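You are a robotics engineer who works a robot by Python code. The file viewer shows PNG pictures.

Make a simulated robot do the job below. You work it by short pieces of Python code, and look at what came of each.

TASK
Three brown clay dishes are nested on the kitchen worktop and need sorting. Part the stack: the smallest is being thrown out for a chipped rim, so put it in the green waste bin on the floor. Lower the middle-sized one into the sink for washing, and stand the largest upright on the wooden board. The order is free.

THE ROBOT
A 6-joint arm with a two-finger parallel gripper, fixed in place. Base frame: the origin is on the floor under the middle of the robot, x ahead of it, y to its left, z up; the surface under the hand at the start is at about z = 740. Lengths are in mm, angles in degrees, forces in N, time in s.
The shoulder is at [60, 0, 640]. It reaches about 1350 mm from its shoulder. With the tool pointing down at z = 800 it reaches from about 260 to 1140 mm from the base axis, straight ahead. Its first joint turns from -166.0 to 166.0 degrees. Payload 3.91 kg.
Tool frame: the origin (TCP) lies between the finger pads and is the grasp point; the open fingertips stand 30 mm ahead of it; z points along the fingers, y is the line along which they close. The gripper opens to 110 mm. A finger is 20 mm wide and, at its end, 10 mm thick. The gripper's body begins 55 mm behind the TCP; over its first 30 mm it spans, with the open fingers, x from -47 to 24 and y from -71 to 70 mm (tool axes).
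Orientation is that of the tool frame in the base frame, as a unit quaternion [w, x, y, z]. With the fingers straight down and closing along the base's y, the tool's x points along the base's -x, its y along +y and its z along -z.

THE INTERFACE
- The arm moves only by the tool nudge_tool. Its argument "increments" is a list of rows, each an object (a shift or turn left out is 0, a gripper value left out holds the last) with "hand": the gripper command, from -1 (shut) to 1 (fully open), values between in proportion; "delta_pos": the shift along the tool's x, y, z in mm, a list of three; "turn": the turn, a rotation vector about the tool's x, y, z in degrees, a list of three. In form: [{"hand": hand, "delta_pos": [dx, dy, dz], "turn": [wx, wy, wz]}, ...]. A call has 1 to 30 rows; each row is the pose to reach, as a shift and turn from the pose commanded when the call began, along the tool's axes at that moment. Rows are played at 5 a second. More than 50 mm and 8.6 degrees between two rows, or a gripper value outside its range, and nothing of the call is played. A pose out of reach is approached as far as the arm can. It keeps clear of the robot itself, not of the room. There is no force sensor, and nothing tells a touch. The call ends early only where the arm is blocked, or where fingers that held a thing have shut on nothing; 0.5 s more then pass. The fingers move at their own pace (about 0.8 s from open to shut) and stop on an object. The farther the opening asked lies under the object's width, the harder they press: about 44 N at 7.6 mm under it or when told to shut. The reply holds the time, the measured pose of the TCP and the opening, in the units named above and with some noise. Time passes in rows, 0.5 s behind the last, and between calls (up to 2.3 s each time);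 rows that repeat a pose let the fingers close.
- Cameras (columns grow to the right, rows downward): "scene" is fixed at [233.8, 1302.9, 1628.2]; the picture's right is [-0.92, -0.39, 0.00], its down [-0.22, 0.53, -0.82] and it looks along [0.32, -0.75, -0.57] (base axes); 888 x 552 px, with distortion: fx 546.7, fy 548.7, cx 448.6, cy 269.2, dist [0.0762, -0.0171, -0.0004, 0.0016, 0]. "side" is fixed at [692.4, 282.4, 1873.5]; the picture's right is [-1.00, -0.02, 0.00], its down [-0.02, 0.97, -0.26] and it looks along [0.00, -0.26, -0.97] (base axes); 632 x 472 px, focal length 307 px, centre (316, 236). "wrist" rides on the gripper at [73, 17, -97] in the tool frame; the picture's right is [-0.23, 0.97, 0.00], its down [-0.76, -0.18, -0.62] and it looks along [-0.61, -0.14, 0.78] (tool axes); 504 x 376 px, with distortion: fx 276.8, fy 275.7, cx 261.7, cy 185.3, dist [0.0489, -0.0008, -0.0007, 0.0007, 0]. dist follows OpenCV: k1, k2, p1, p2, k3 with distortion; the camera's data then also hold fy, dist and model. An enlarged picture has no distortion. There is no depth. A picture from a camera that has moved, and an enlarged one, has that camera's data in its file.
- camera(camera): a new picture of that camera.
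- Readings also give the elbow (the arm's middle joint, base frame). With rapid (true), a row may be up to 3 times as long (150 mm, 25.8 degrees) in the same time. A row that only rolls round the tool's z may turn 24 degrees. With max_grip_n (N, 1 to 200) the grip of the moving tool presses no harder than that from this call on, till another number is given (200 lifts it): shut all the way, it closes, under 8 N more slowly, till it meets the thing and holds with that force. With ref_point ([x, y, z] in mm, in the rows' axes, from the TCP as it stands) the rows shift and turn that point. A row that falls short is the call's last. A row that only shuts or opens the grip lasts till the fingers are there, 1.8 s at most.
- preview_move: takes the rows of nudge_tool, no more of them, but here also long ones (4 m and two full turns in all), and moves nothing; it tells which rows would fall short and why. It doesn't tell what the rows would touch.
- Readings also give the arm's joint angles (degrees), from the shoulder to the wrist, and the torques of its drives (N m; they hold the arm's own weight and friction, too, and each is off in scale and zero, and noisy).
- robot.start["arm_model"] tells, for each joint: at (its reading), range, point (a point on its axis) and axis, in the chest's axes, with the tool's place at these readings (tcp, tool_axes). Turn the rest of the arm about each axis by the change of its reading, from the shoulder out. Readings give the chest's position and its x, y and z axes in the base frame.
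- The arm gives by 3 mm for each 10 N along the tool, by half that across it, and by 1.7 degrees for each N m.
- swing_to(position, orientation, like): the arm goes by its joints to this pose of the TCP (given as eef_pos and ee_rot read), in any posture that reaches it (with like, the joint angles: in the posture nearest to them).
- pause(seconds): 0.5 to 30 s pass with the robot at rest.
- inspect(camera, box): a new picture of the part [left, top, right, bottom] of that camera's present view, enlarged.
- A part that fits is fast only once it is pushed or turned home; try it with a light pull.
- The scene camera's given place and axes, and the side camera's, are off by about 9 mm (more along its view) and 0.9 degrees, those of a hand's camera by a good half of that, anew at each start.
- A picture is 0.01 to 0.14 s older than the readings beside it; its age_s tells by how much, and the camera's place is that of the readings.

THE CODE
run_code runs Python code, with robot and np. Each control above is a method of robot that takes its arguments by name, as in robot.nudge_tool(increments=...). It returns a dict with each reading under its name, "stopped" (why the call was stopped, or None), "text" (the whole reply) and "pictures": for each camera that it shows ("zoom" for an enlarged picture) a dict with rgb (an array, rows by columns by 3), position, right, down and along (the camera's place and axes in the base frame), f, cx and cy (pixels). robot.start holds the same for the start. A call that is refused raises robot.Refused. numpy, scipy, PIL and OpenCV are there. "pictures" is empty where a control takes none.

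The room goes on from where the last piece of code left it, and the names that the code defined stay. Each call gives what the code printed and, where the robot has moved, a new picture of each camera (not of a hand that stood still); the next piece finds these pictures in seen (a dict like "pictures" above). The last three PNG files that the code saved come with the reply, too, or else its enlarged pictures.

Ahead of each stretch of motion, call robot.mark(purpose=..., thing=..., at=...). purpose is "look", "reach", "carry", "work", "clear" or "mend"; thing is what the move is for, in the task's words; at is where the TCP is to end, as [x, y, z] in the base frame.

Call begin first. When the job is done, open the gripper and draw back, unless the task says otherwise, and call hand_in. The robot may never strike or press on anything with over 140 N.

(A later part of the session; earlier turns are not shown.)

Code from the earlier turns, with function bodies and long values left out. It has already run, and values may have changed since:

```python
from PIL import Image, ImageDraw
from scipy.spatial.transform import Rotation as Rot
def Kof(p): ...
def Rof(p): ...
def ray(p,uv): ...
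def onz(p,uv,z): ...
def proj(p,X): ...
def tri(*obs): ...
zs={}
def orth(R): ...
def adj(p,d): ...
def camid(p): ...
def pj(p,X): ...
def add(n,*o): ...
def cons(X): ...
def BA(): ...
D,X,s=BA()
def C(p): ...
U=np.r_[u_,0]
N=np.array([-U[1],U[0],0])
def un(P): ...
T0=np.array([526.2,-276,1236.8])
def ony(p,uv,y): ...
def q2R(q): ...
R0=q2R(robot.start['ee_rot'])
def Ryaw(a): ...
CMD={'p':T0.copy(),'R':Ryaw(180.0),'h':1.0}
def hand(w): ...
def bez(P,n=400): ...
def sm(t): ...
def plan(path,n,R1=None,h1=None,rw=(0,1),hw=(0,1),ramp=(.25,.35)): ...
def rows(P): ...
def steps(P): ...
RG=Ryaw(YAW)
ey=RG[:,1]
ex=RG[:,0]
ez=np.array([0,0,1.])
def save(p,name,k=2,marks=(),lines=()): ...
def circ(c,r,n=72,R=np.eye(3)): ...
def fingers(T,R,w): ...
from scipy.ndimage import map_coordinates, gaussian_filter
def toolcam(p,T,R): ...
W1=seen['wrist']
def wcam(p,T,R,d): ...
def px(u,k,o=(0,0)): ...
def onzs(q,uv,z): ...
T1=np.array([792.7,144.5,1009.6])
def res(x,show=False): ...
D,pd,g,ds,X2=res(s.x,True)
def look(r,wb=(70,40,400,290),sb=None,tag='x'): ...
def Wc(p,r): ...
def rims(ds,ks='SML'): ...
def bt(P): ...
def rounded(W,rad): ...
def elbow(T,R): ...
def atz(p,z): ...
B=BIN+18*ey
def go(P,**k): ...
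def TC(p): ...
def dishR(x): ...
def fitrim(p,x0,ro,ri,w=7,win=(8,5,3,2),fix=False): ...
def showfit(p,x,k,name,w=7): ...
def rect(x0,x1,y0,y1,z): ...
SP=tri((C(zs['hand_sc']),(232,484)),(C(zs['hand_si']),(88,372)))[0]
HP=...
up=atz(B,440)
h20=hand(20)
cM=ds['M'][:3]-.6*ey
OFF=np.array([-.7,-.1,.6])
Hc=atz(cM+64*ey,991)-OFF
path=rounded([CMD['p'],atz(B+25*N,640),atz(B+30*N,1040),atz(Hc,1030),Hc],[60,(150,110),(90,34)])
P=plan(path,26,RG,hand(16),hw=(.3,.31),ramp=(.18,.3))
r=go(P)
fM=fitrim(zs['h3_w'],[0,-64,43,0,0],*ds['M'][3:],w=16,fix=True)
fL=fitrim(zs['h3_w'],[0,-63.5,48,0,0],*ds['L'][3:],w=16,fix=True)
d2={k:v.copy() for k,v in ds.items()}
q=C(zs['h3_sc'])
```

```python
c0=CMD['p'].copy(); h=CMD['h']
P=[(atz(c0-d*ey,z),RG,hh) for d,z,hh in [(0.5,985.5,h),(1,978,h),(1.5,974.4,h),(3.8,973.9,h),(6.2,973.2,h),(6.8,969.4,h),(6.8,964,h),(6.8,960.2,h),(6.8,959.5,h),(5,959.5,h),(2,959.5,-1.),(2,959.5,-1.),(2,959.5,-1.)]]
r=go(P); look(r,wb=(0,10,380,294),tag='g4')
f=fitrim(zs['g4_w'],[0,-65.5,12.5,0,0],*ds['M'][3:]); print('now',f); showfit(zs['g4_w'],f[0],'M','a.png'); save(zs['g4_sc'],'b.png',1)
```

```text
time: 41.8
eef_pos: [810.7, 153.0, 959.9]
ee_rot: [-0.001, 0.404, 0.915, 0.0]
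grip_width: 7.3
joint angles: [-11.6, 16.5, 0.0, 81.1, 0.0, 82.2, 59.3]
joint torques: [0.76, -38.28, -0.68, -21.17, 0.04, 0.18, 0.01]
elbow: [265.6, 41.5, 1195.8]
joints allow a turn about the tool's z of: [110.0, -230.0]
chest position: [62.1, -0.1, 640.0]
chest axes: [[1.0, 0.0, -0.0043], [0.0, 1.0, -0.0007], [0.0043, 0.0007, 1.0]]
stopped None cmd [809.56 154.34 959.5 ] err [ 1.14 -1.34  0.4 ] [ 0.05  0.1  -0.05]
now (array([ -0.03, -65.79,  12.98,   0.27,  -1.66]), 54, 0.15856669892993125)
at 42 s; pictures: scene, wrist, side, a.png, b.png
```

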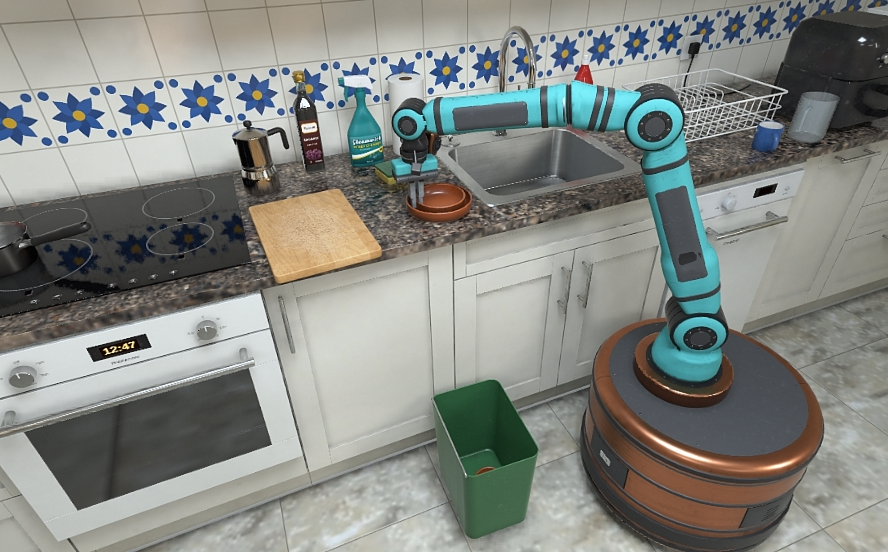

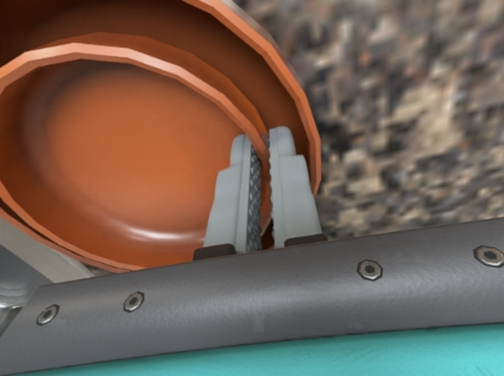

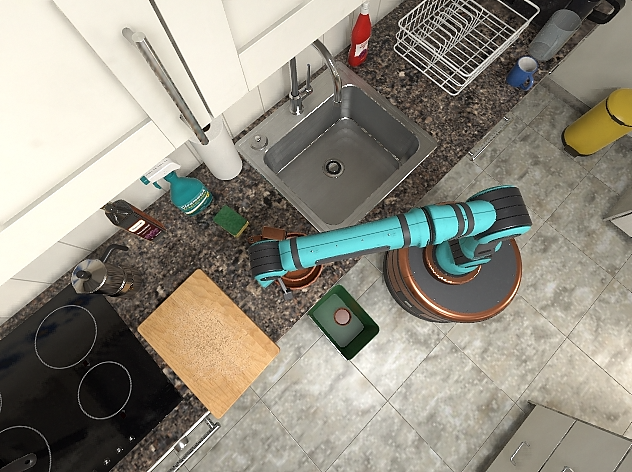

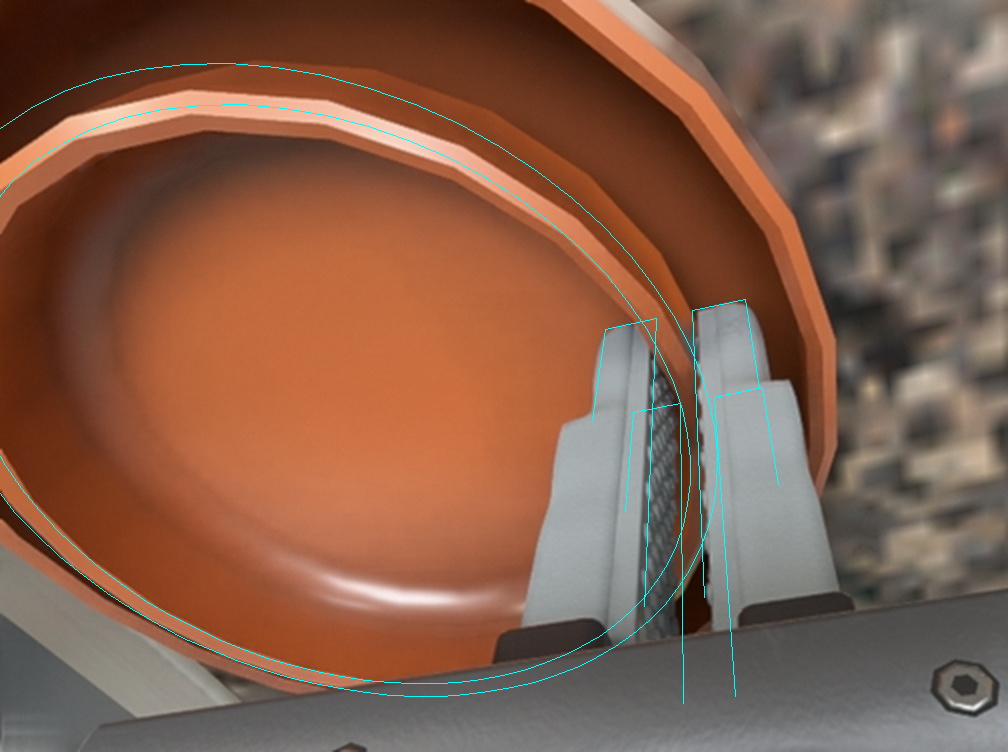

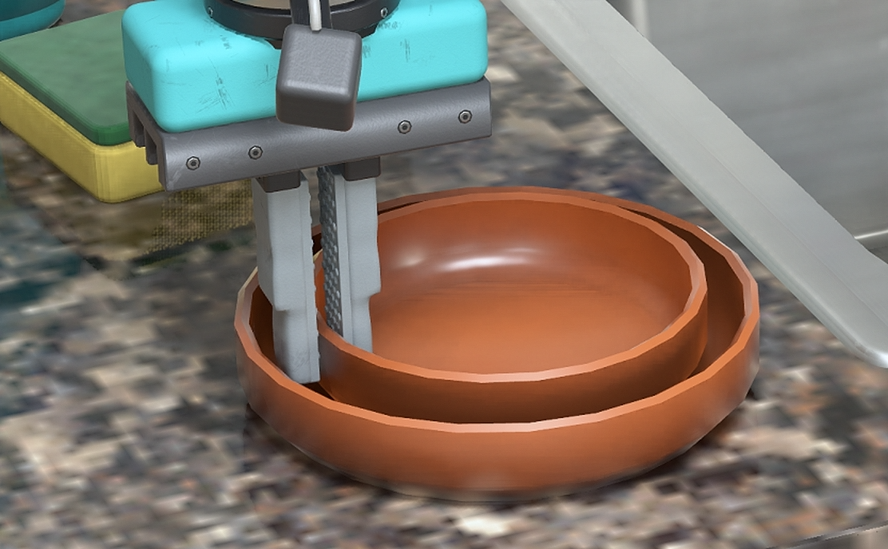

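```python
def fitbest(p,k,x0,**kw):
    F=[]
    for dx in (-9,-6,-3,0,3,6,9):
        try: F.append(fitrim(p,np.array(x0)+[dx,0,0,0,0],*ds[k][3:],**kw))
        except Exception: pass
    return max(F,key=lambda f:f[1])
f0=fitbest(zs['g4_w'],'M',[0,-65.5,12.5,0,0]); print('before',f0)
SK=358*U-588*N
robot.mark(purpose='carry',thing='middle-sized clay dish into the sink',at=[float(a) for a in atz(SK,787)])
P=plan(bez([CMD['p'],atz(CMD['p'],1005)]),7,ramp=(.5,.35)); print(steps(P))
r=go(P); look(r,wb=(0,10,380,294),tag='g5')
f=fitbest(zs['g5_w'],'M',f0[0]); print('now',f); showfit(zs['g5_w'],f[0],'M','a.png'); save(zs['g5_sc'],'b.png',1)
```

```text
before (array([ -2.44, -65.51,  12.64,   0.18,  -0.22]), 62, 0.10349033729308132)
(np.float64(10.893752143141569), np.float64(0.0))
time: 43.6
eef_pos: [810.2, 154.1, 1005.0]
ee_rot: [0.001, 0.403, 0.915, 0.002]
grip_width: 7.3
joint angles: [-11.6, 16.3, 0.0, 76.7, 0.2, 86.6, 59.2]
joint torques: [-0.13, -39.88, 0.05, -24.52, -0.16, 0.17, 0.04]
elbow: [267.5, 43.3, 1195.7]
joints allow a turn about the tool's z of: [110.0, -230.0]
chest position: [62.3, -0.0, 640.0]
chest axes: [[1.0, 0.0, -0.0045], [0.0, 1.0, -0.0007], [0.0045, 0.0007, 1.0]]
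stopped None cmd [ 809.56  154.34 1005.  ] err [ 0.64 -0.24  0.  ] [-0.26 -0.01 -0.16]
now (array([ -2.4 , -65.4 ,  12.45,   0.01,  -0.35]), 55, 0.10024627752322601)
at 44 s; pictures: scene, wrist, side, a.png, b.png
```

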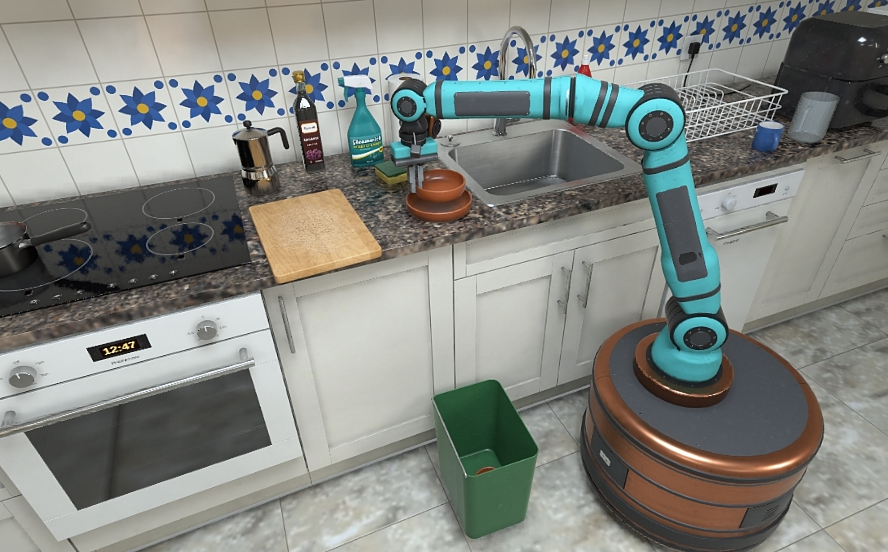

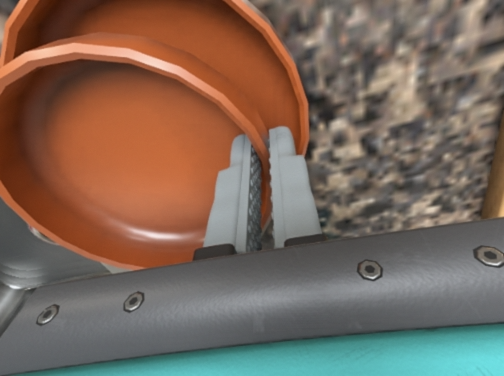

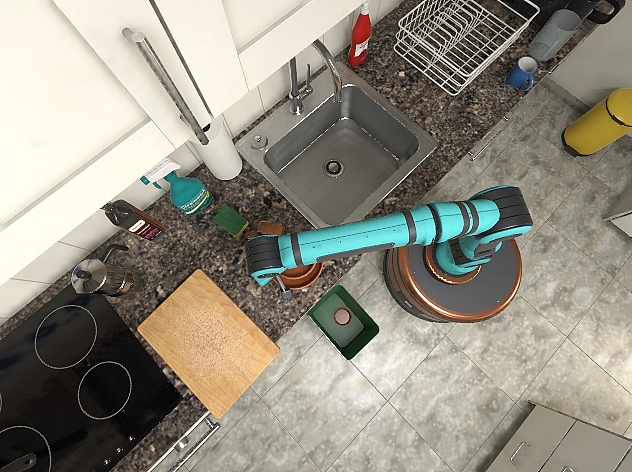

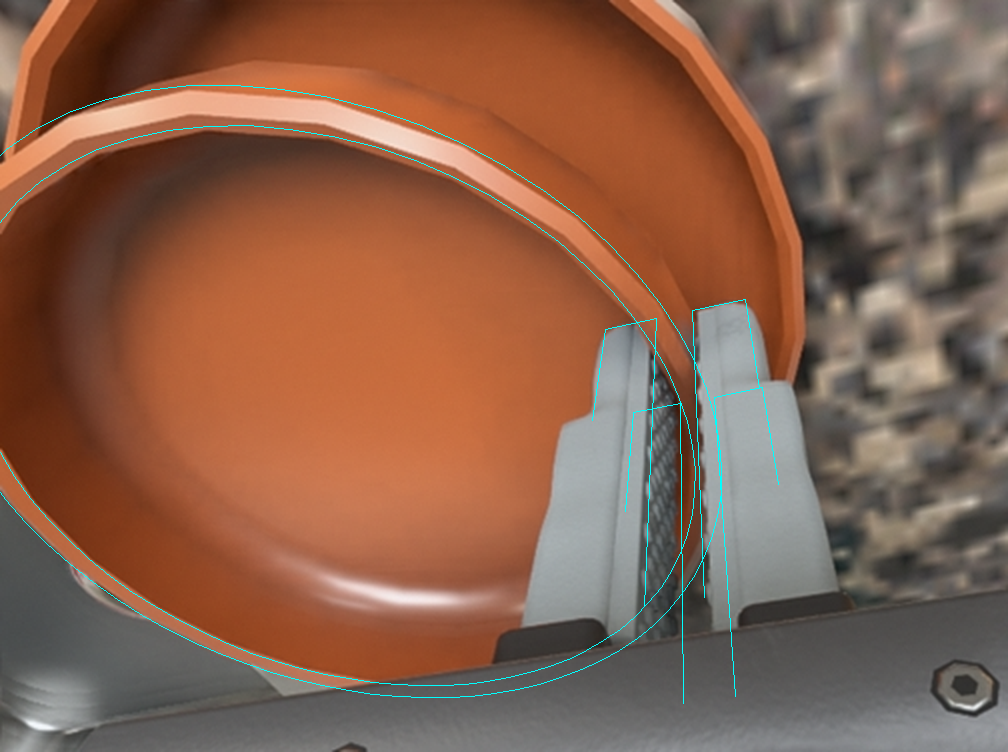

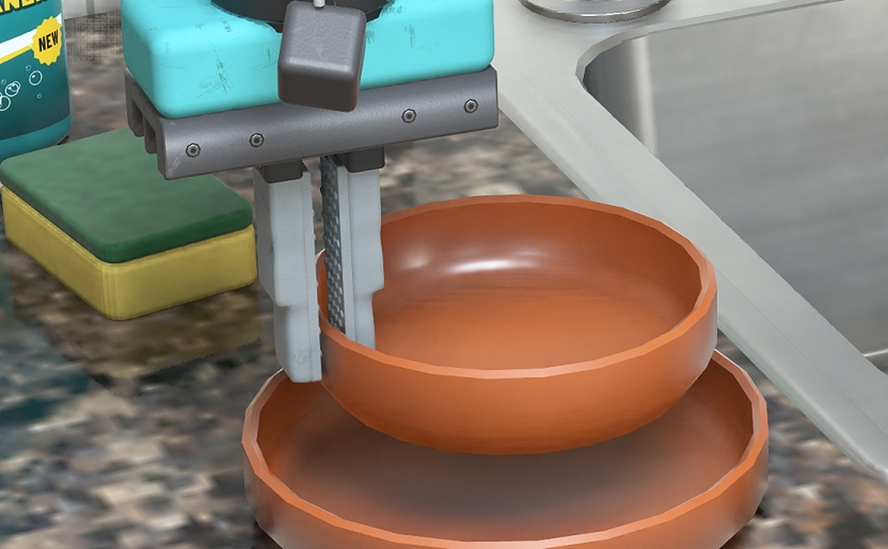

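```python
path=rounded([CMD['p'],atz(SK,1025),atz(SK,785)],[(95,85)])
P=plan(path,24,ramp=(.2,.5)); print(steps(P)); print([tuple(np.round(un(p)).astype(int).tolist()) for p,_,_ in P])
pv=robot.preview_move(increments=rows(P))['text']; print(pv)
if pv.startswith('every row'):
    r=go(P)
    zs['s1_w']=robot.inspect(camera='wrist',box=[0,10,380,294])['pictures']['zoom']
    zs['s1_si']=robot.inspect(camera='side',box=[240,110,400,260])['pictures']['zoom']
    zs['s1_sc']=robot.inspect(camera='scene',box=[400,110,600,230])['pictures']['zoom']
    f=fitbest(zs['s1_w'],'M',f0[0]); print('now',f)
```

```text
(np.float64(34.49985004833351), np.float64(0.0))
[(678, -466, 1005), (669, -469, 1006), (651, -476, 1007), (625, -486, 1008), (593, -498, 1010), (561, -511, 1012), (529, -523, 1014), (497, -535, 1016), (465, -547, 1018), (432, -560, 1020), (401, -572, 1014), (374, -582, 996), (360, -587, 965), (358, -588, 932), (358, -588, 902), (358, -588, 874), (358, -588, 850), (358, -588, 830), (358, -588, 814), (358, -588, 802), (358, -588, 794), (358, -588, 789), (358, -588, 787), (358, -588, 785)]
every row is in reach
time: 49.2
eef_pos: [670.0, -161.0, 785.1]
ee_rot: [0.0, 0.404, 0.915, 0.0]
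grip_width: 7.3
joint angles: [14.8, 8.0, 0.0, 111.3, 0.0, 60.5, 32.8]
joint torques: [-0.33, -29.03, -1.23, -21.08, 0.06, -0.1, 0.01]
elbow: [185.2, -32.7, 1220.2]
joints allow a turn about the tool's z of: [140.0, -200.0]
chest position: [63.2, -0.5, 640.0]
chest axes: [[1.0, 0.0, -0.0035], [0.0, 1.0, 0.0007], [0.0035, -0.0007, 1.0]]
stopped None cmd [ 669.38 -160.76  785.  ] err [ 0.62 -0.24  0.1 ] [ 0.    0.   -0.05]
now (array([ -2.55, -65.82,  13.17,   0.39,  -0.34]), 61, 0.09588279454183635)
at 49 s; pictures: scene, wrist, side, 109_zoom.png, 110_zoom.png, 111_zoom.png
```

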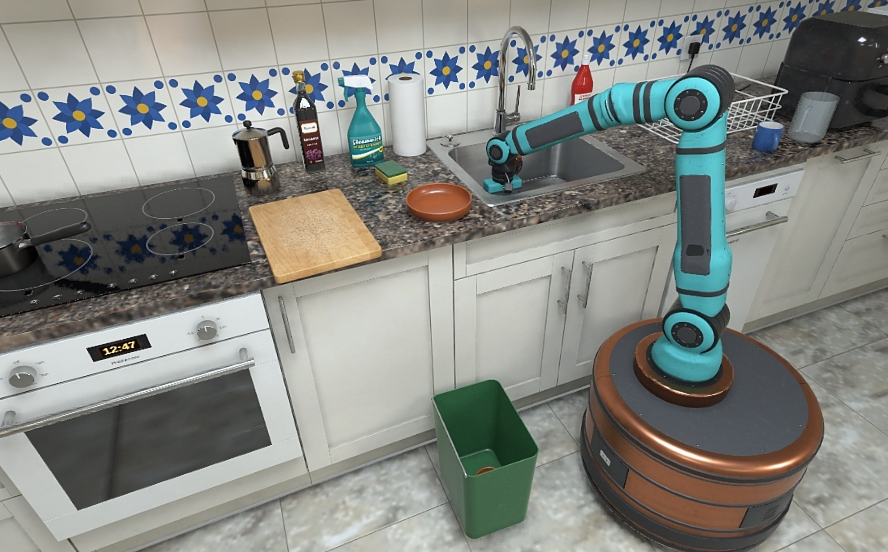

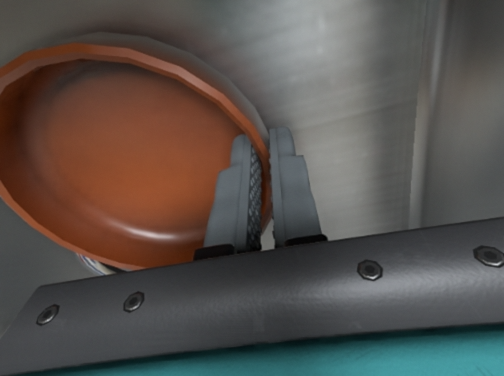

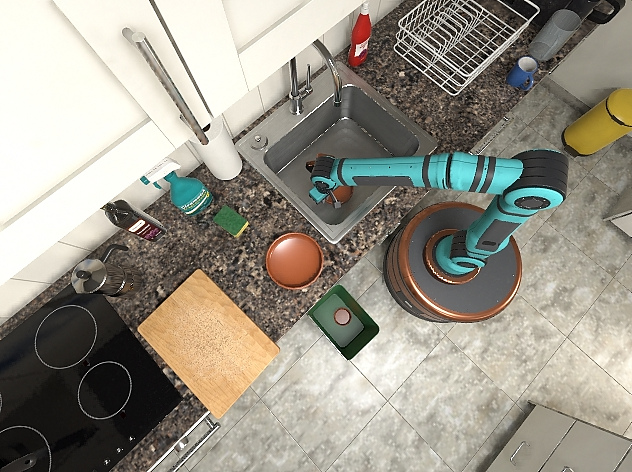

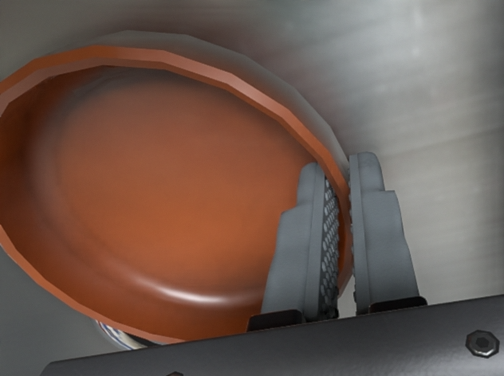

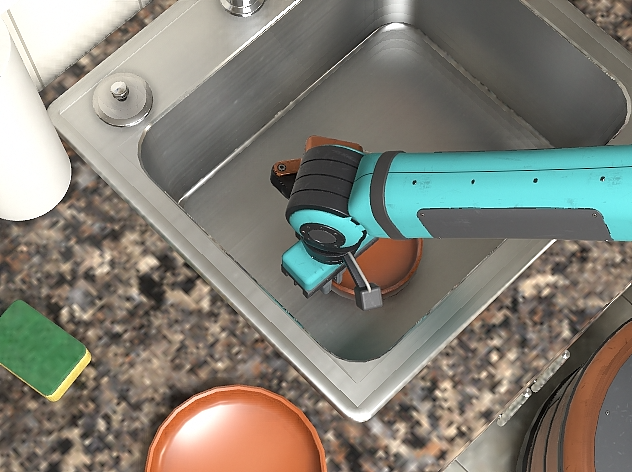

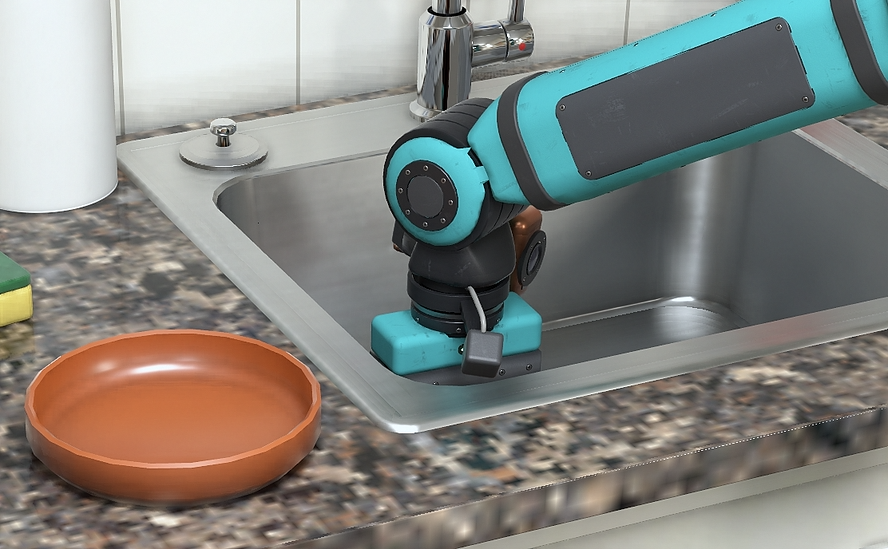

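```python
def ortho(q,c,half,z,step=1.0):
    a=np.arange(-half,half,step); xx,yy=np.meshgrid(a,a); Pp=np.c_[c[0]+xx.ravel(),c[1]+yy.ravel(),np.full(xx.size,z)]
    u=pj(q,Pp); im=np.array(q['rgb'],float).mean(2)
    return map_coordinates(im,[u[:,1],u[:,0]],order=1,cval=np.nan).reshape(xx.shape)
def ncc(a,b,m=None):
    k=np.isfinite(a)&np.isfinite(b)
    if m is not None: k&=m
    return np.corrcoef(a[k],b[k])[0,1]
qa=wcam(W1,T1+pd[1,:3],Rot.from_rotvec(np.radians(pd[1,3:])).as_matrix()@RG,D[2])
c=ds['L'][:3]+150*ey-10*ex
zs['ws']=robot.inspect(camera='scene',box=[350,180,450,250])['pictures']['zoom']
for z in range(904,915): print(z,round(ncc(ortho(qa,c,30,z),ortho(C(zs['board_si']),c,30,z)),3),round(ncc(ortho(C(zs['ws']),c,30,z),ortho(C(zs['board_si']),c,30,z)),3))
BC=np.mean([X[k] for k in ['b0','b1','b2','b3']],axis=0)
hp_=lambda a:a-gaussian_filter(a,5)
print([(z,round(ncc(hp_(ortho(C(zs['board_sc']),BC,50,z)),hp_(ortho(C(zs['board_si']),BC,50,z))),2)) for z in range(925,935)])
q=Wc(zs['s1_w'],r); dr=onz(C(zs['sink_si']),(307,287),739)
save(zs['s1_w'],'a.png',3,lines=[pj(q,circ(onz(C(zs['sink_si']),(307,287),z),45)) for z in (730,740)])
Image.open('a.png').crop((150,850,650,1128)).resize((1000,556)).save('a.png')
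qb=wcam(zs['h1_w'],T1+pd[1,:3],Rot.from_rotvec(np.radians(pd[1,3:])).as_matrix()@RG,D[2])
save(zs['h1_w'],'b.png',6,lines=[pj(qb,circ(onz(C(zs['sink_si']),(307,287),z),45)) for z in (730,740)])
Image.open('b.png').crop((0,1550,650,2050)).save('b.png')
save(zs['sink_si'],'c.png',6,lines=[pj(C(zs['sink_si']),circ(dr,45))]); Image.open('c.png').crop((1600,1500,2100,1950)).save('c.png')
```

```text
904 0.859 0.423
905 0.898 0.499
906 0.932 0.591
907 0.956 0.715
908 0.971 0.861
909 0.973 0.963
910 0.963 0.942
911 0.94 0.815
912 0.907 0.656
913 0.863 0.525
914 0.812 0.419
[(925, np.float64(-0.05)), (926, np.float64(-0.04)), (927, np.float64(-0.07)), (928, np.float64(-0.08)), (929, np.float64(-0.05)), (930, np.float64(0.26)), (931, np.float64(0.9)), (932, np.float64(0.74)), (933, np.float64(0.12)), (934, np.float64(-0.06))]
at 49 s; pictures: a.png, b.png, c.png
```

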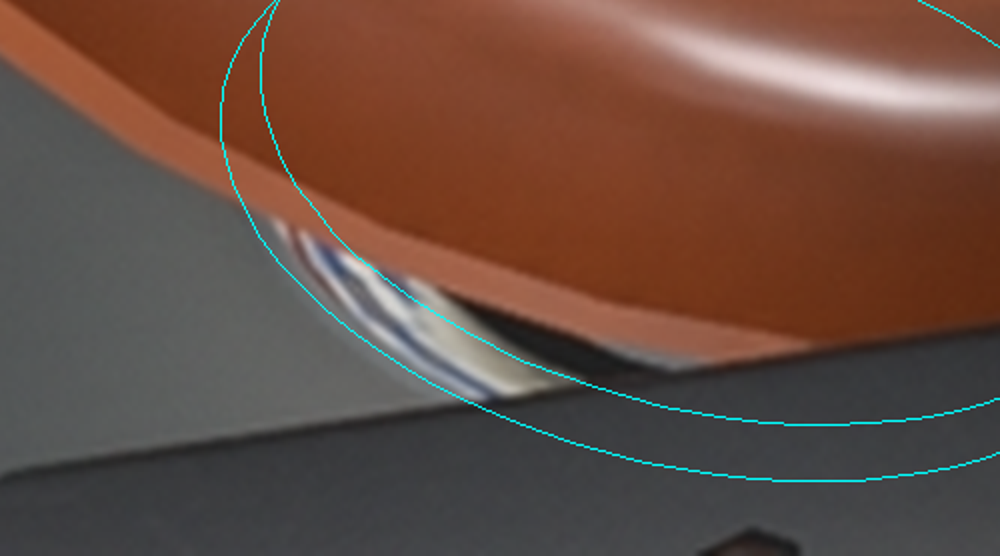

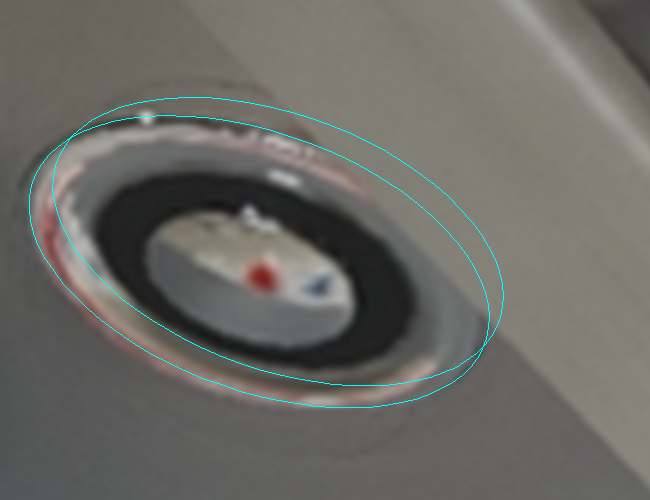

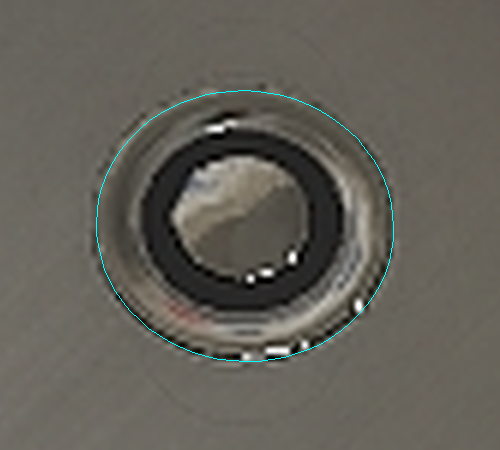

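```python
zs['L_si']=robot.inspect(camera='side',box=[250,225,340,295])['pictures']['zoom']
zs['L_sc']=robot.inspect(camera='scene',box=[390,165,490,235])['pictures']['zoom']
cL=ds['L'][:3]; GL=atz(cL-86*ey,954.3)-OFF
up=atz(GL,990)
robot.mark(purpose='clear',thing='middle-sized clay dish in the sink',at=[float(a) for a in up])
h24=hand(24); c1=CMD['p']-1.5*ez
P=[(c1,RG,-1.),(c1,RG,h24)]+plan(rounded([c1,atz(c1,1015),atz(GL,1020),up],[(75,70),(70,26)]),17,RG,h24,hw=(-1,0),ramp=(.35,.35)); print(steps(P)); print([tuple(np.round(un(p)).astype(int).tolist()) for p,_,_ in P])
r=go(P); look(r,wb=(124,0,504,284),tag='h4',sb=(385,160,495,230))
zs['s2_si']=robot.inspect(camera='side',box=[240,110,400,260])['pictures']['zoom']
fL=fitbest(zs['h4_w'],'L',[0,86,48,0,0],w=24,fix=True); print(fL)
showfit(zs['h4_w'],fL[0],'L','a.png',24)
q=C(zs['h4_sc']); save(zs['h4_sc'],'b.png',1.2,lines=[pj(q,l) for l in fingers(CMD['p']+OFF,RG,24)+rims(ds,'L')]); save(zs['s2_si'],'c.png',1.2)
```

```text
(np.float64(38.807615234795385), np.float64(0.0))
[(358, -588, 784), (358, -588, 784), (358, -588, 786), (358, -588, 794), (358, -588, 809), (358, -588, 834), (358, -588, 868), (358, -588, 906), (358, -588, 944), (364, -583, 982), (386, -567, 1009), (416, -545, 1017), (447, -522, 1018), (478, -499, 1018), (504, -479, 1017), (524, -465, 1011), (532, -459, 1000), (533, -458, 992), (533, -458, 990)]
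time: 54.2
eef_pos: [700.0, 54.6, 990.0]
ee_rot: [-0.001, 0.404, 0.915, -0.001]
grip_width: 24.2
joint angles: [-4.9, 4.3, 0.0, 93.7, 0.0, 82.0, 52.5]
joint torques: [0.44, -27.85, -0.87, -22.36, -0.13, -0.09, -0.04]
elbow: [150.1, 7.4, 1228.6]
joints allow a turn about the tool's z of: [120.0, -220.0]
chest position: [63.0, -0.4, 639.4]
chest axes: [[1.0, 0.0, -0.0033], [0.0, 1.0, -0.0002], [0.0033, 0.0002, 1.0]]
stopped None cmd [700.7   54.88 990.  ] err [-0.7  -0.28  0.  ] [ 0.15  0.06 -0.05]
(array([ 1.18, 86.04, 46.44,  0.  , -0.  ]), 47, 0.15783560915481587)
at 54 s; pictures: scene, wrist, side, a.png, b.png, c.png
```

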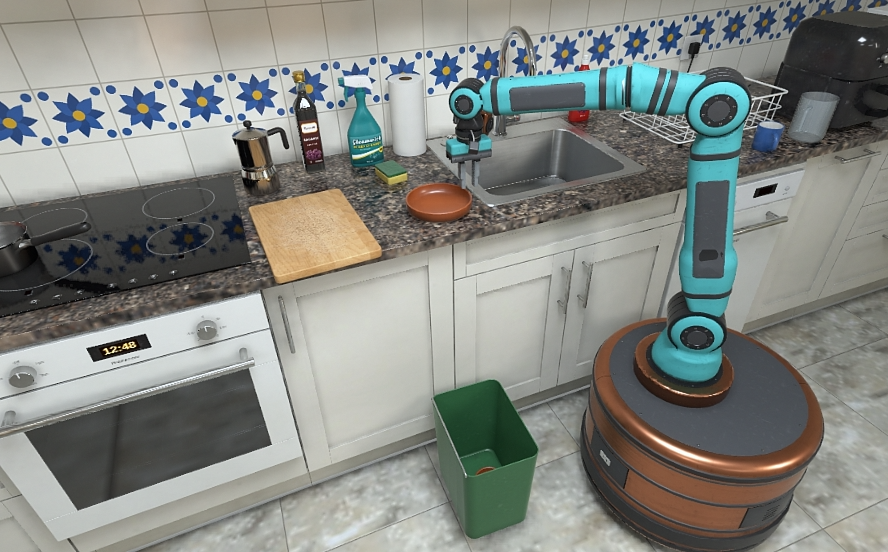

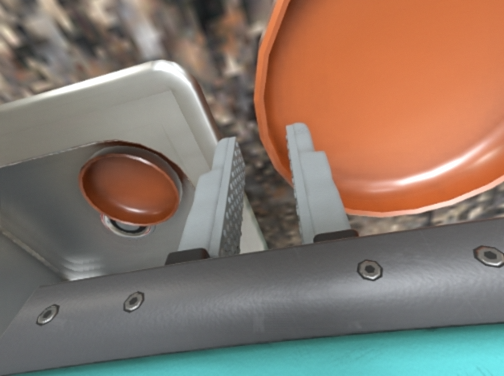

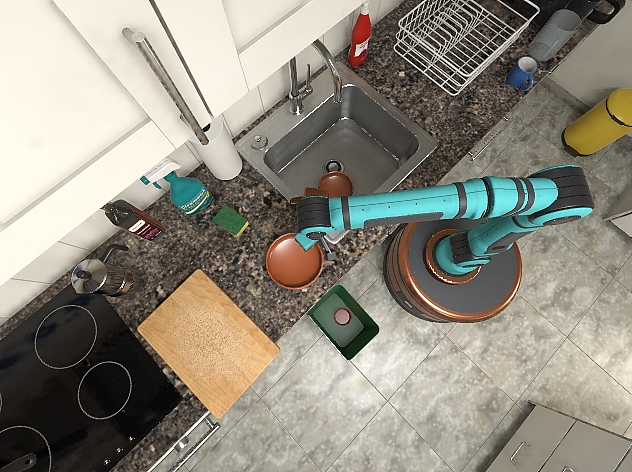

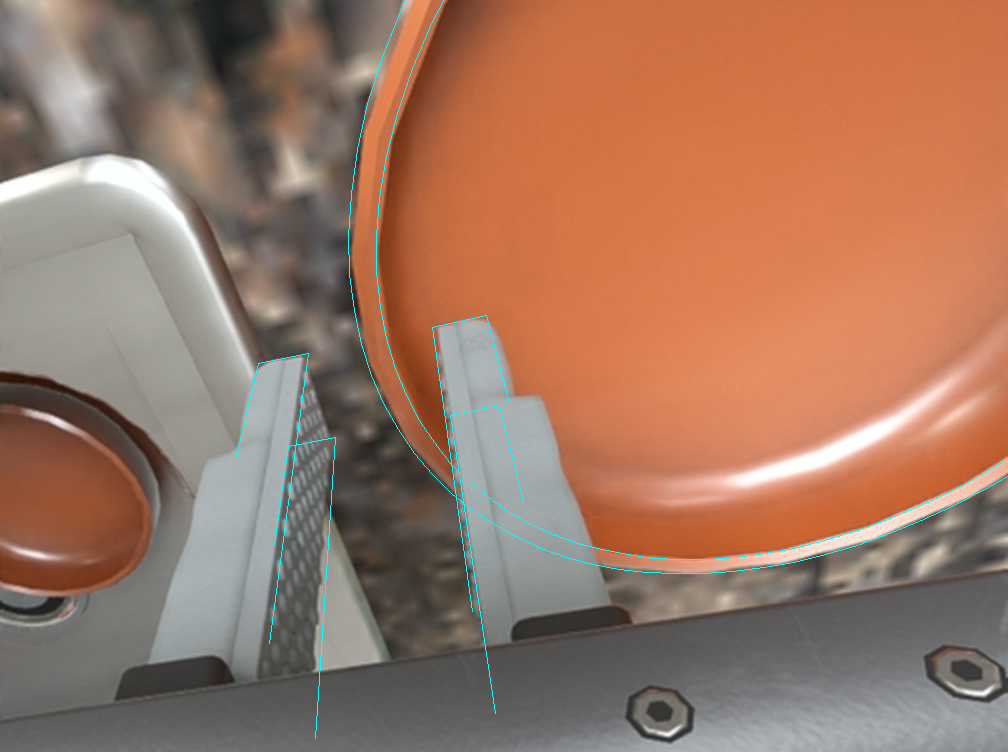

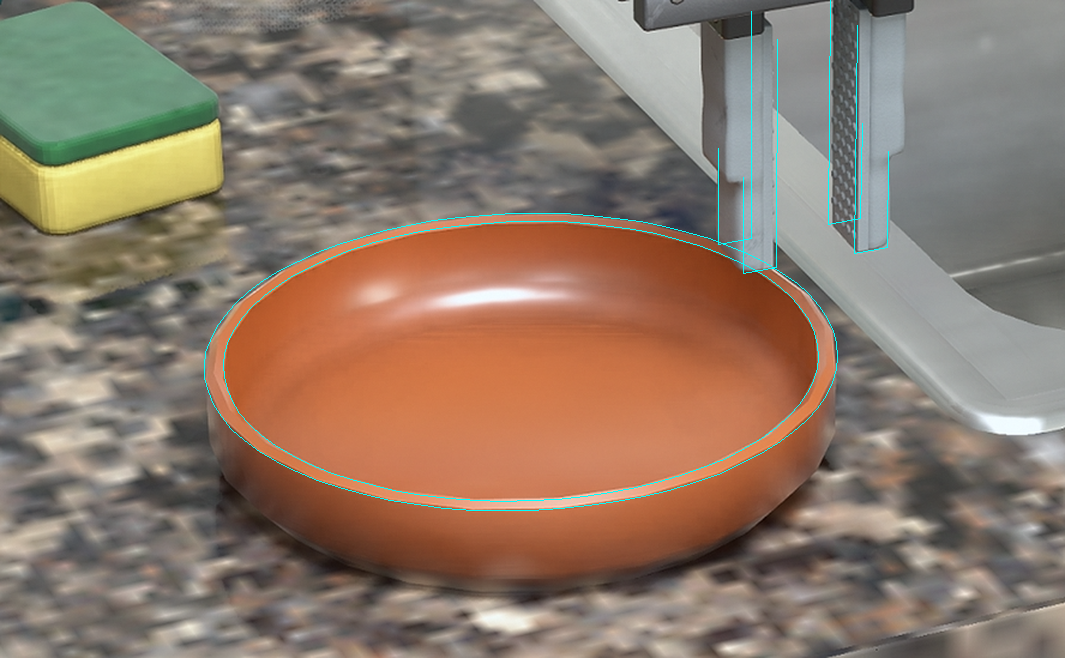

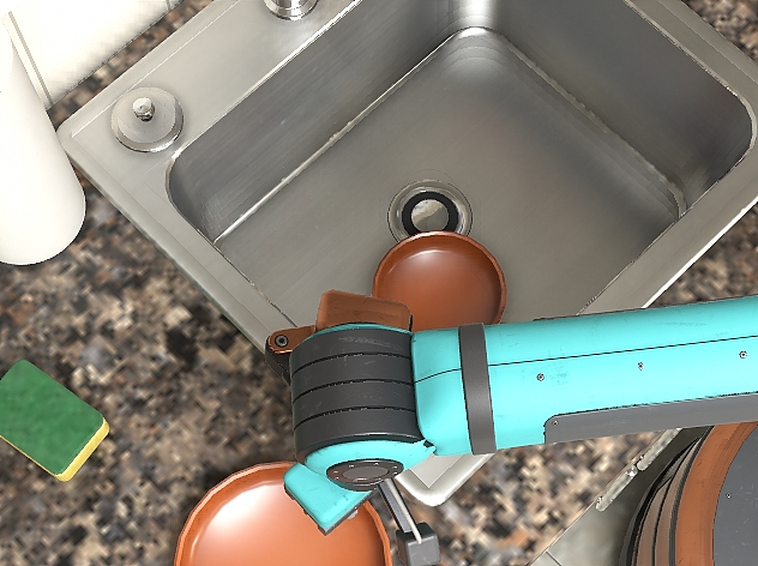

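```python
GL=atz(CMD['p'],954.5)
robot.mark(purpose='reach',thing='largest clay dish',at=[float(a) for a in GL])
P=plan(bez([CMD['p'],GL]),5,ramp=(.3,.5))+[(GL,RG,CMD['h']),(GL,RG,-1.),(GL,RG,-1.)]
r=go(P); look(r,wb=(124,0,504,284),tag='g6',sb=(385,160,495,230))
f0=fitbest(zs['g6_w'],'L',[0,85.5,12,0,0],fix=True); print(f0)
showfit(zs['g6_w'],f0[0],'L','a.png')
q=C(zs['g6_sc']); save(zs['g6_sc'],'b.png',1.2,lines=[pj(q,l) for l in fingers(CMD['p']+OFF,RG,7)+rims(ds,'L')])
```

```text
time: 56.3
eef_pos: [700.2, 54.6, 954.9]
ee_rot: [0.001, 0.405, 0.914, 0.002]
grip_width: 7.2
joint angles: [-4.9, 4.5, 0.0, 97.1, 0.1, 78.1, 52.5]
joint torques: [0.99, -27.86, -0.37, -22.48, 0.13, 0.23, 0.01]
elbow: [153.3, 7.4, 1227.2]
joints allow a turn about the tool's z of: [120.0, -220.0]
chest position: [63.1, -0.4, 639.4]
chest axes: [[1.0, 0.0, -0.0034], [0.0, 1.0, -0.0002], [0.0034, 0.0002, 1.0]]
stopped None cmd [700.7   54.88 954.5 ] err [-0.5  -0.28  0.4 ] [-0.26 -0.01  0.1 ]
(array([ 6.97, 84.62, 13.69,  0.  , -0.  ]), 6, 0.03874041187733468)
at 56 s; pictures: scene, wrist, side, a.png, b.png
```

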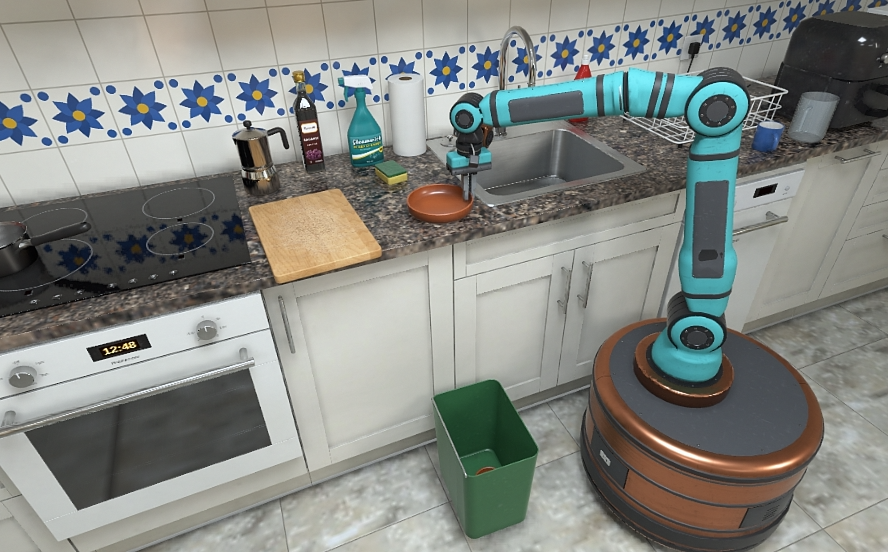

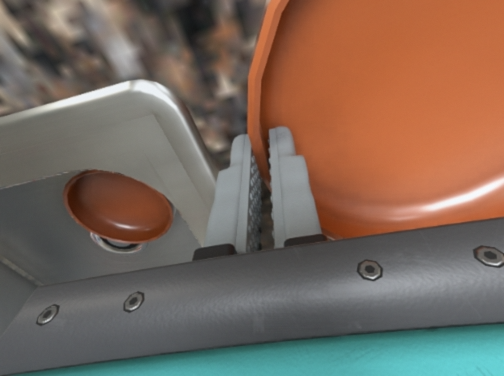

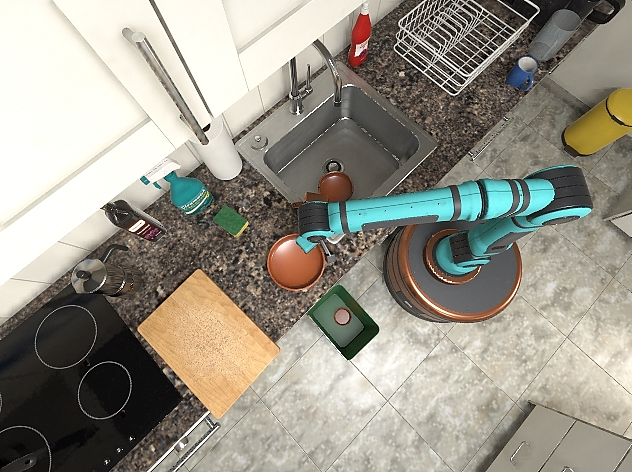

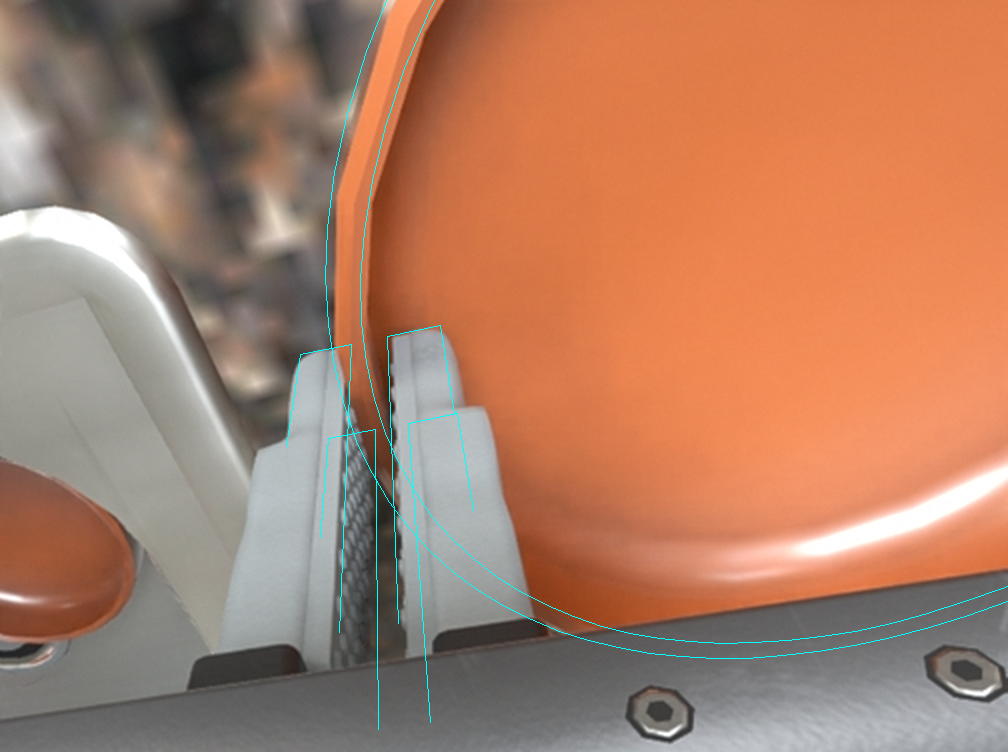

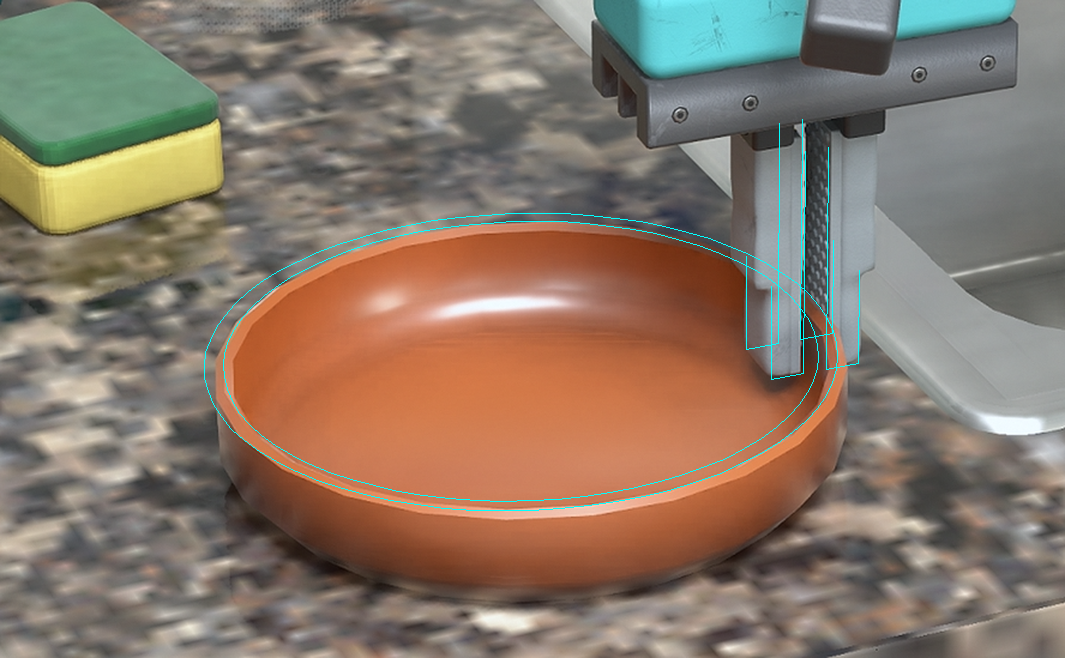

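```python
PL=atz(BC-85*ey-6.5*ex,954.5+22.3)
robot.mark(purpose='carry',thing='largest clay dish onto the wooden board',at=[float(a) for a in PL])
P=plan(bez([CMD['p'],atz(CMD['p'],998)]),7,ramp=(.5,.35))
r=go(P); look(r,wb=(124,0,504,284),tag='g7',sb=(385,150,495,220))
zs['g7_si']=robot.inspect(camera='side',box=[250,225,340,305])['pictures']['zoom']
T=CMD['p']+OFF; LL=[circ(T+RG@[6.5,85.2,12.7],rr) for rr in ds['L'][3:]]
q=C(zs['g7_sc']); save(zs['g7_sc'],'b.png',1.2,lines=[pj(q,l) for l in fingers(T,RG,7)+LL])
q=C(zs['g7_si']); save(zs['g7_si'],'c.png',1.2,lines=[pj(q,l) for l in LL])
```

```text
time: 58.1
eef_pos: [699.4, 54.8, 999.0]
ee_rot: [-0.001, 0.404, 0.915, -0.003]
grip_width: 7.2
joint angles: [-5.0, 4.2, 0.0, 92.9, -0.2, 82.9, 52.7]
joint torques: [1.13, -28.7, 0.05, -24.03, 0.08, -0.03, 0.09]
elbow: [147.6, 6.7, 1225.9]
joints allow a turn about the tool's z of: [120.0, -220.0]
chest position: [63.1, -0.3, 639.4]
chest axes: [[1.0, 0.0, -0.0035], [0.0, 1.0, -0.0002], [0.0035, 0.0002, 1.0]]
stopped None cmd [700.7   54.88 998.  ] err [-1.3  -0.08  1.  ] [ 0.36 -0.03 -0.05]
at 58 s; pictures: scene, wrist, side, b.png, c.png
```

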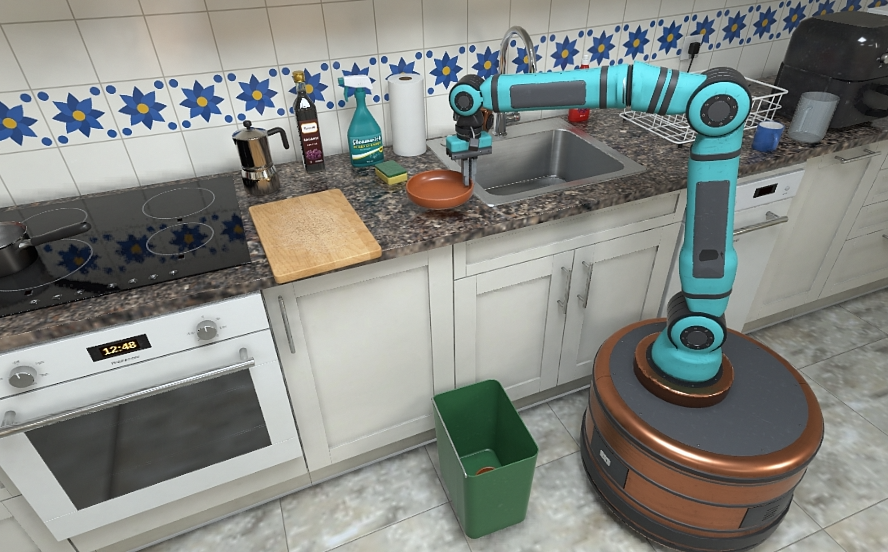

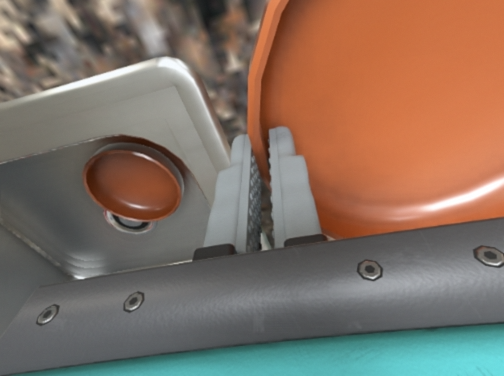

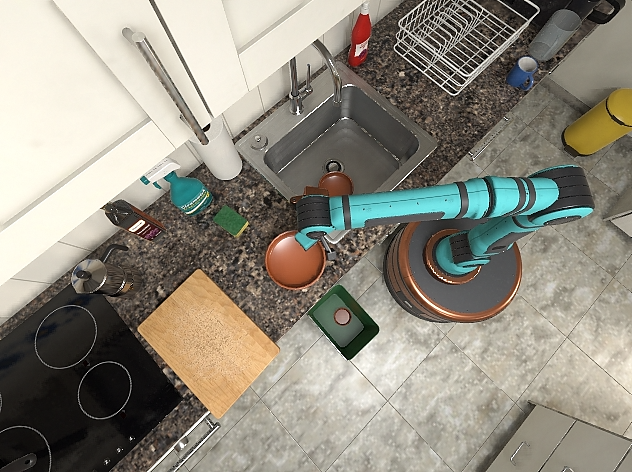

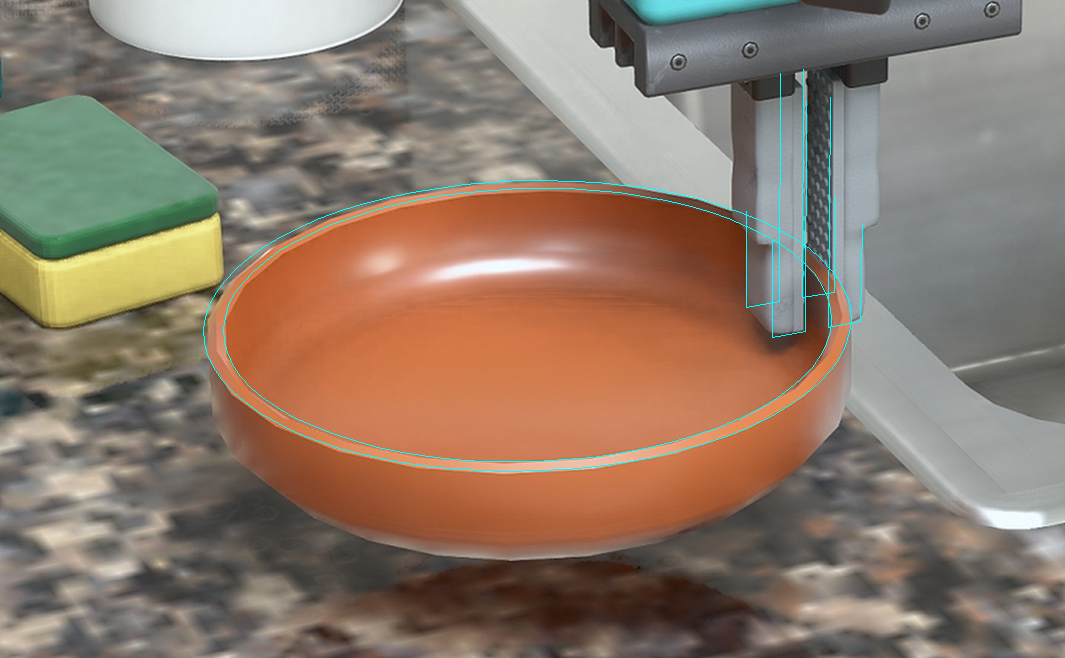

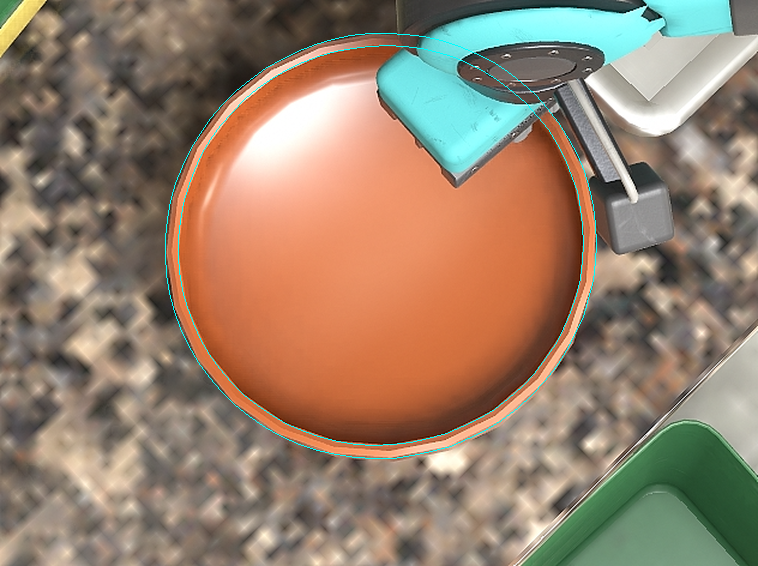

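```python
PL[2]=976.3
path=bez([CMD['p'],atz(.6*CMD['p']+.4*PL,1020),atz(PL,1025),atz(PL,1015),PL])
P=plan(path,19,ramp=(.25,.55)); print(steps(P)); print([tuple(np.round(un(p)).astype(int).tolist()) for p,_,_ in P])
pv=robot.preview_move(increments=rows(P))['text']; print(pv)
if pv.startswith('every row'):
    r=go(P)
    zs['p_sc']=robot.inspect(camera='scene',box=[255,175,385,265])['pictures']['zoom']
    zs['p_si']=robot.inspect(camera='side',box=[120,255,300,425])['pictures']['zoom']
```

```text
(np.float64(31.377890268982263), np.float64(0.0))
[(535, -458, 998), (544, -459, 1000), (561, -459, 1002), (587, -460, 1005), (618, -462, 1009), (649, -463, 1011), (680, -464, 1014), (712, -466, 1015), (743, -467, 1017), (773, -468, 1017), (802, -469, 1017), (827, -470, 1015), (849, -471, 1011), (865, -472, 1005), (873, -472, 995), (875, -472, 986), (875, -472, 981), (875, -472, 978), (875, -472, 976)]
every row is in reach
time: 62.1
eef_pos: [952.4, 287.5, 977.2]
ee_rot: [0.0, 0.404, 0.915, 0.003]
grip_width: 7.2
joint angles: [-17.9, 36.4, 0.0, 48.0, 0.2, 95.0, 65.5]
joint torques: [-0.32, -57.11, -0.94, -24.35, -0.12, -0.12, 0.07]
elbow: [431.7, 118.4, 1088.4]
joints allow a turn about the tool's z of: [100.0, -230.0]
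chest position: [63.3, 0.6, 639.3]
chest axes: [[1.0, 0.0, -0.0058], [0.0, 1.0, -0.0016], [0.0058, 0.0016, 1.0]]
stopped None cmd [952.33 287.63 976.3 ] err [ 0.07 -0.13  0.9 ] [-0.31  0.14 -0.05]
at 62 s; pictures: scene, wrist, side, 132_zoom.png, 133_zoom.png
```

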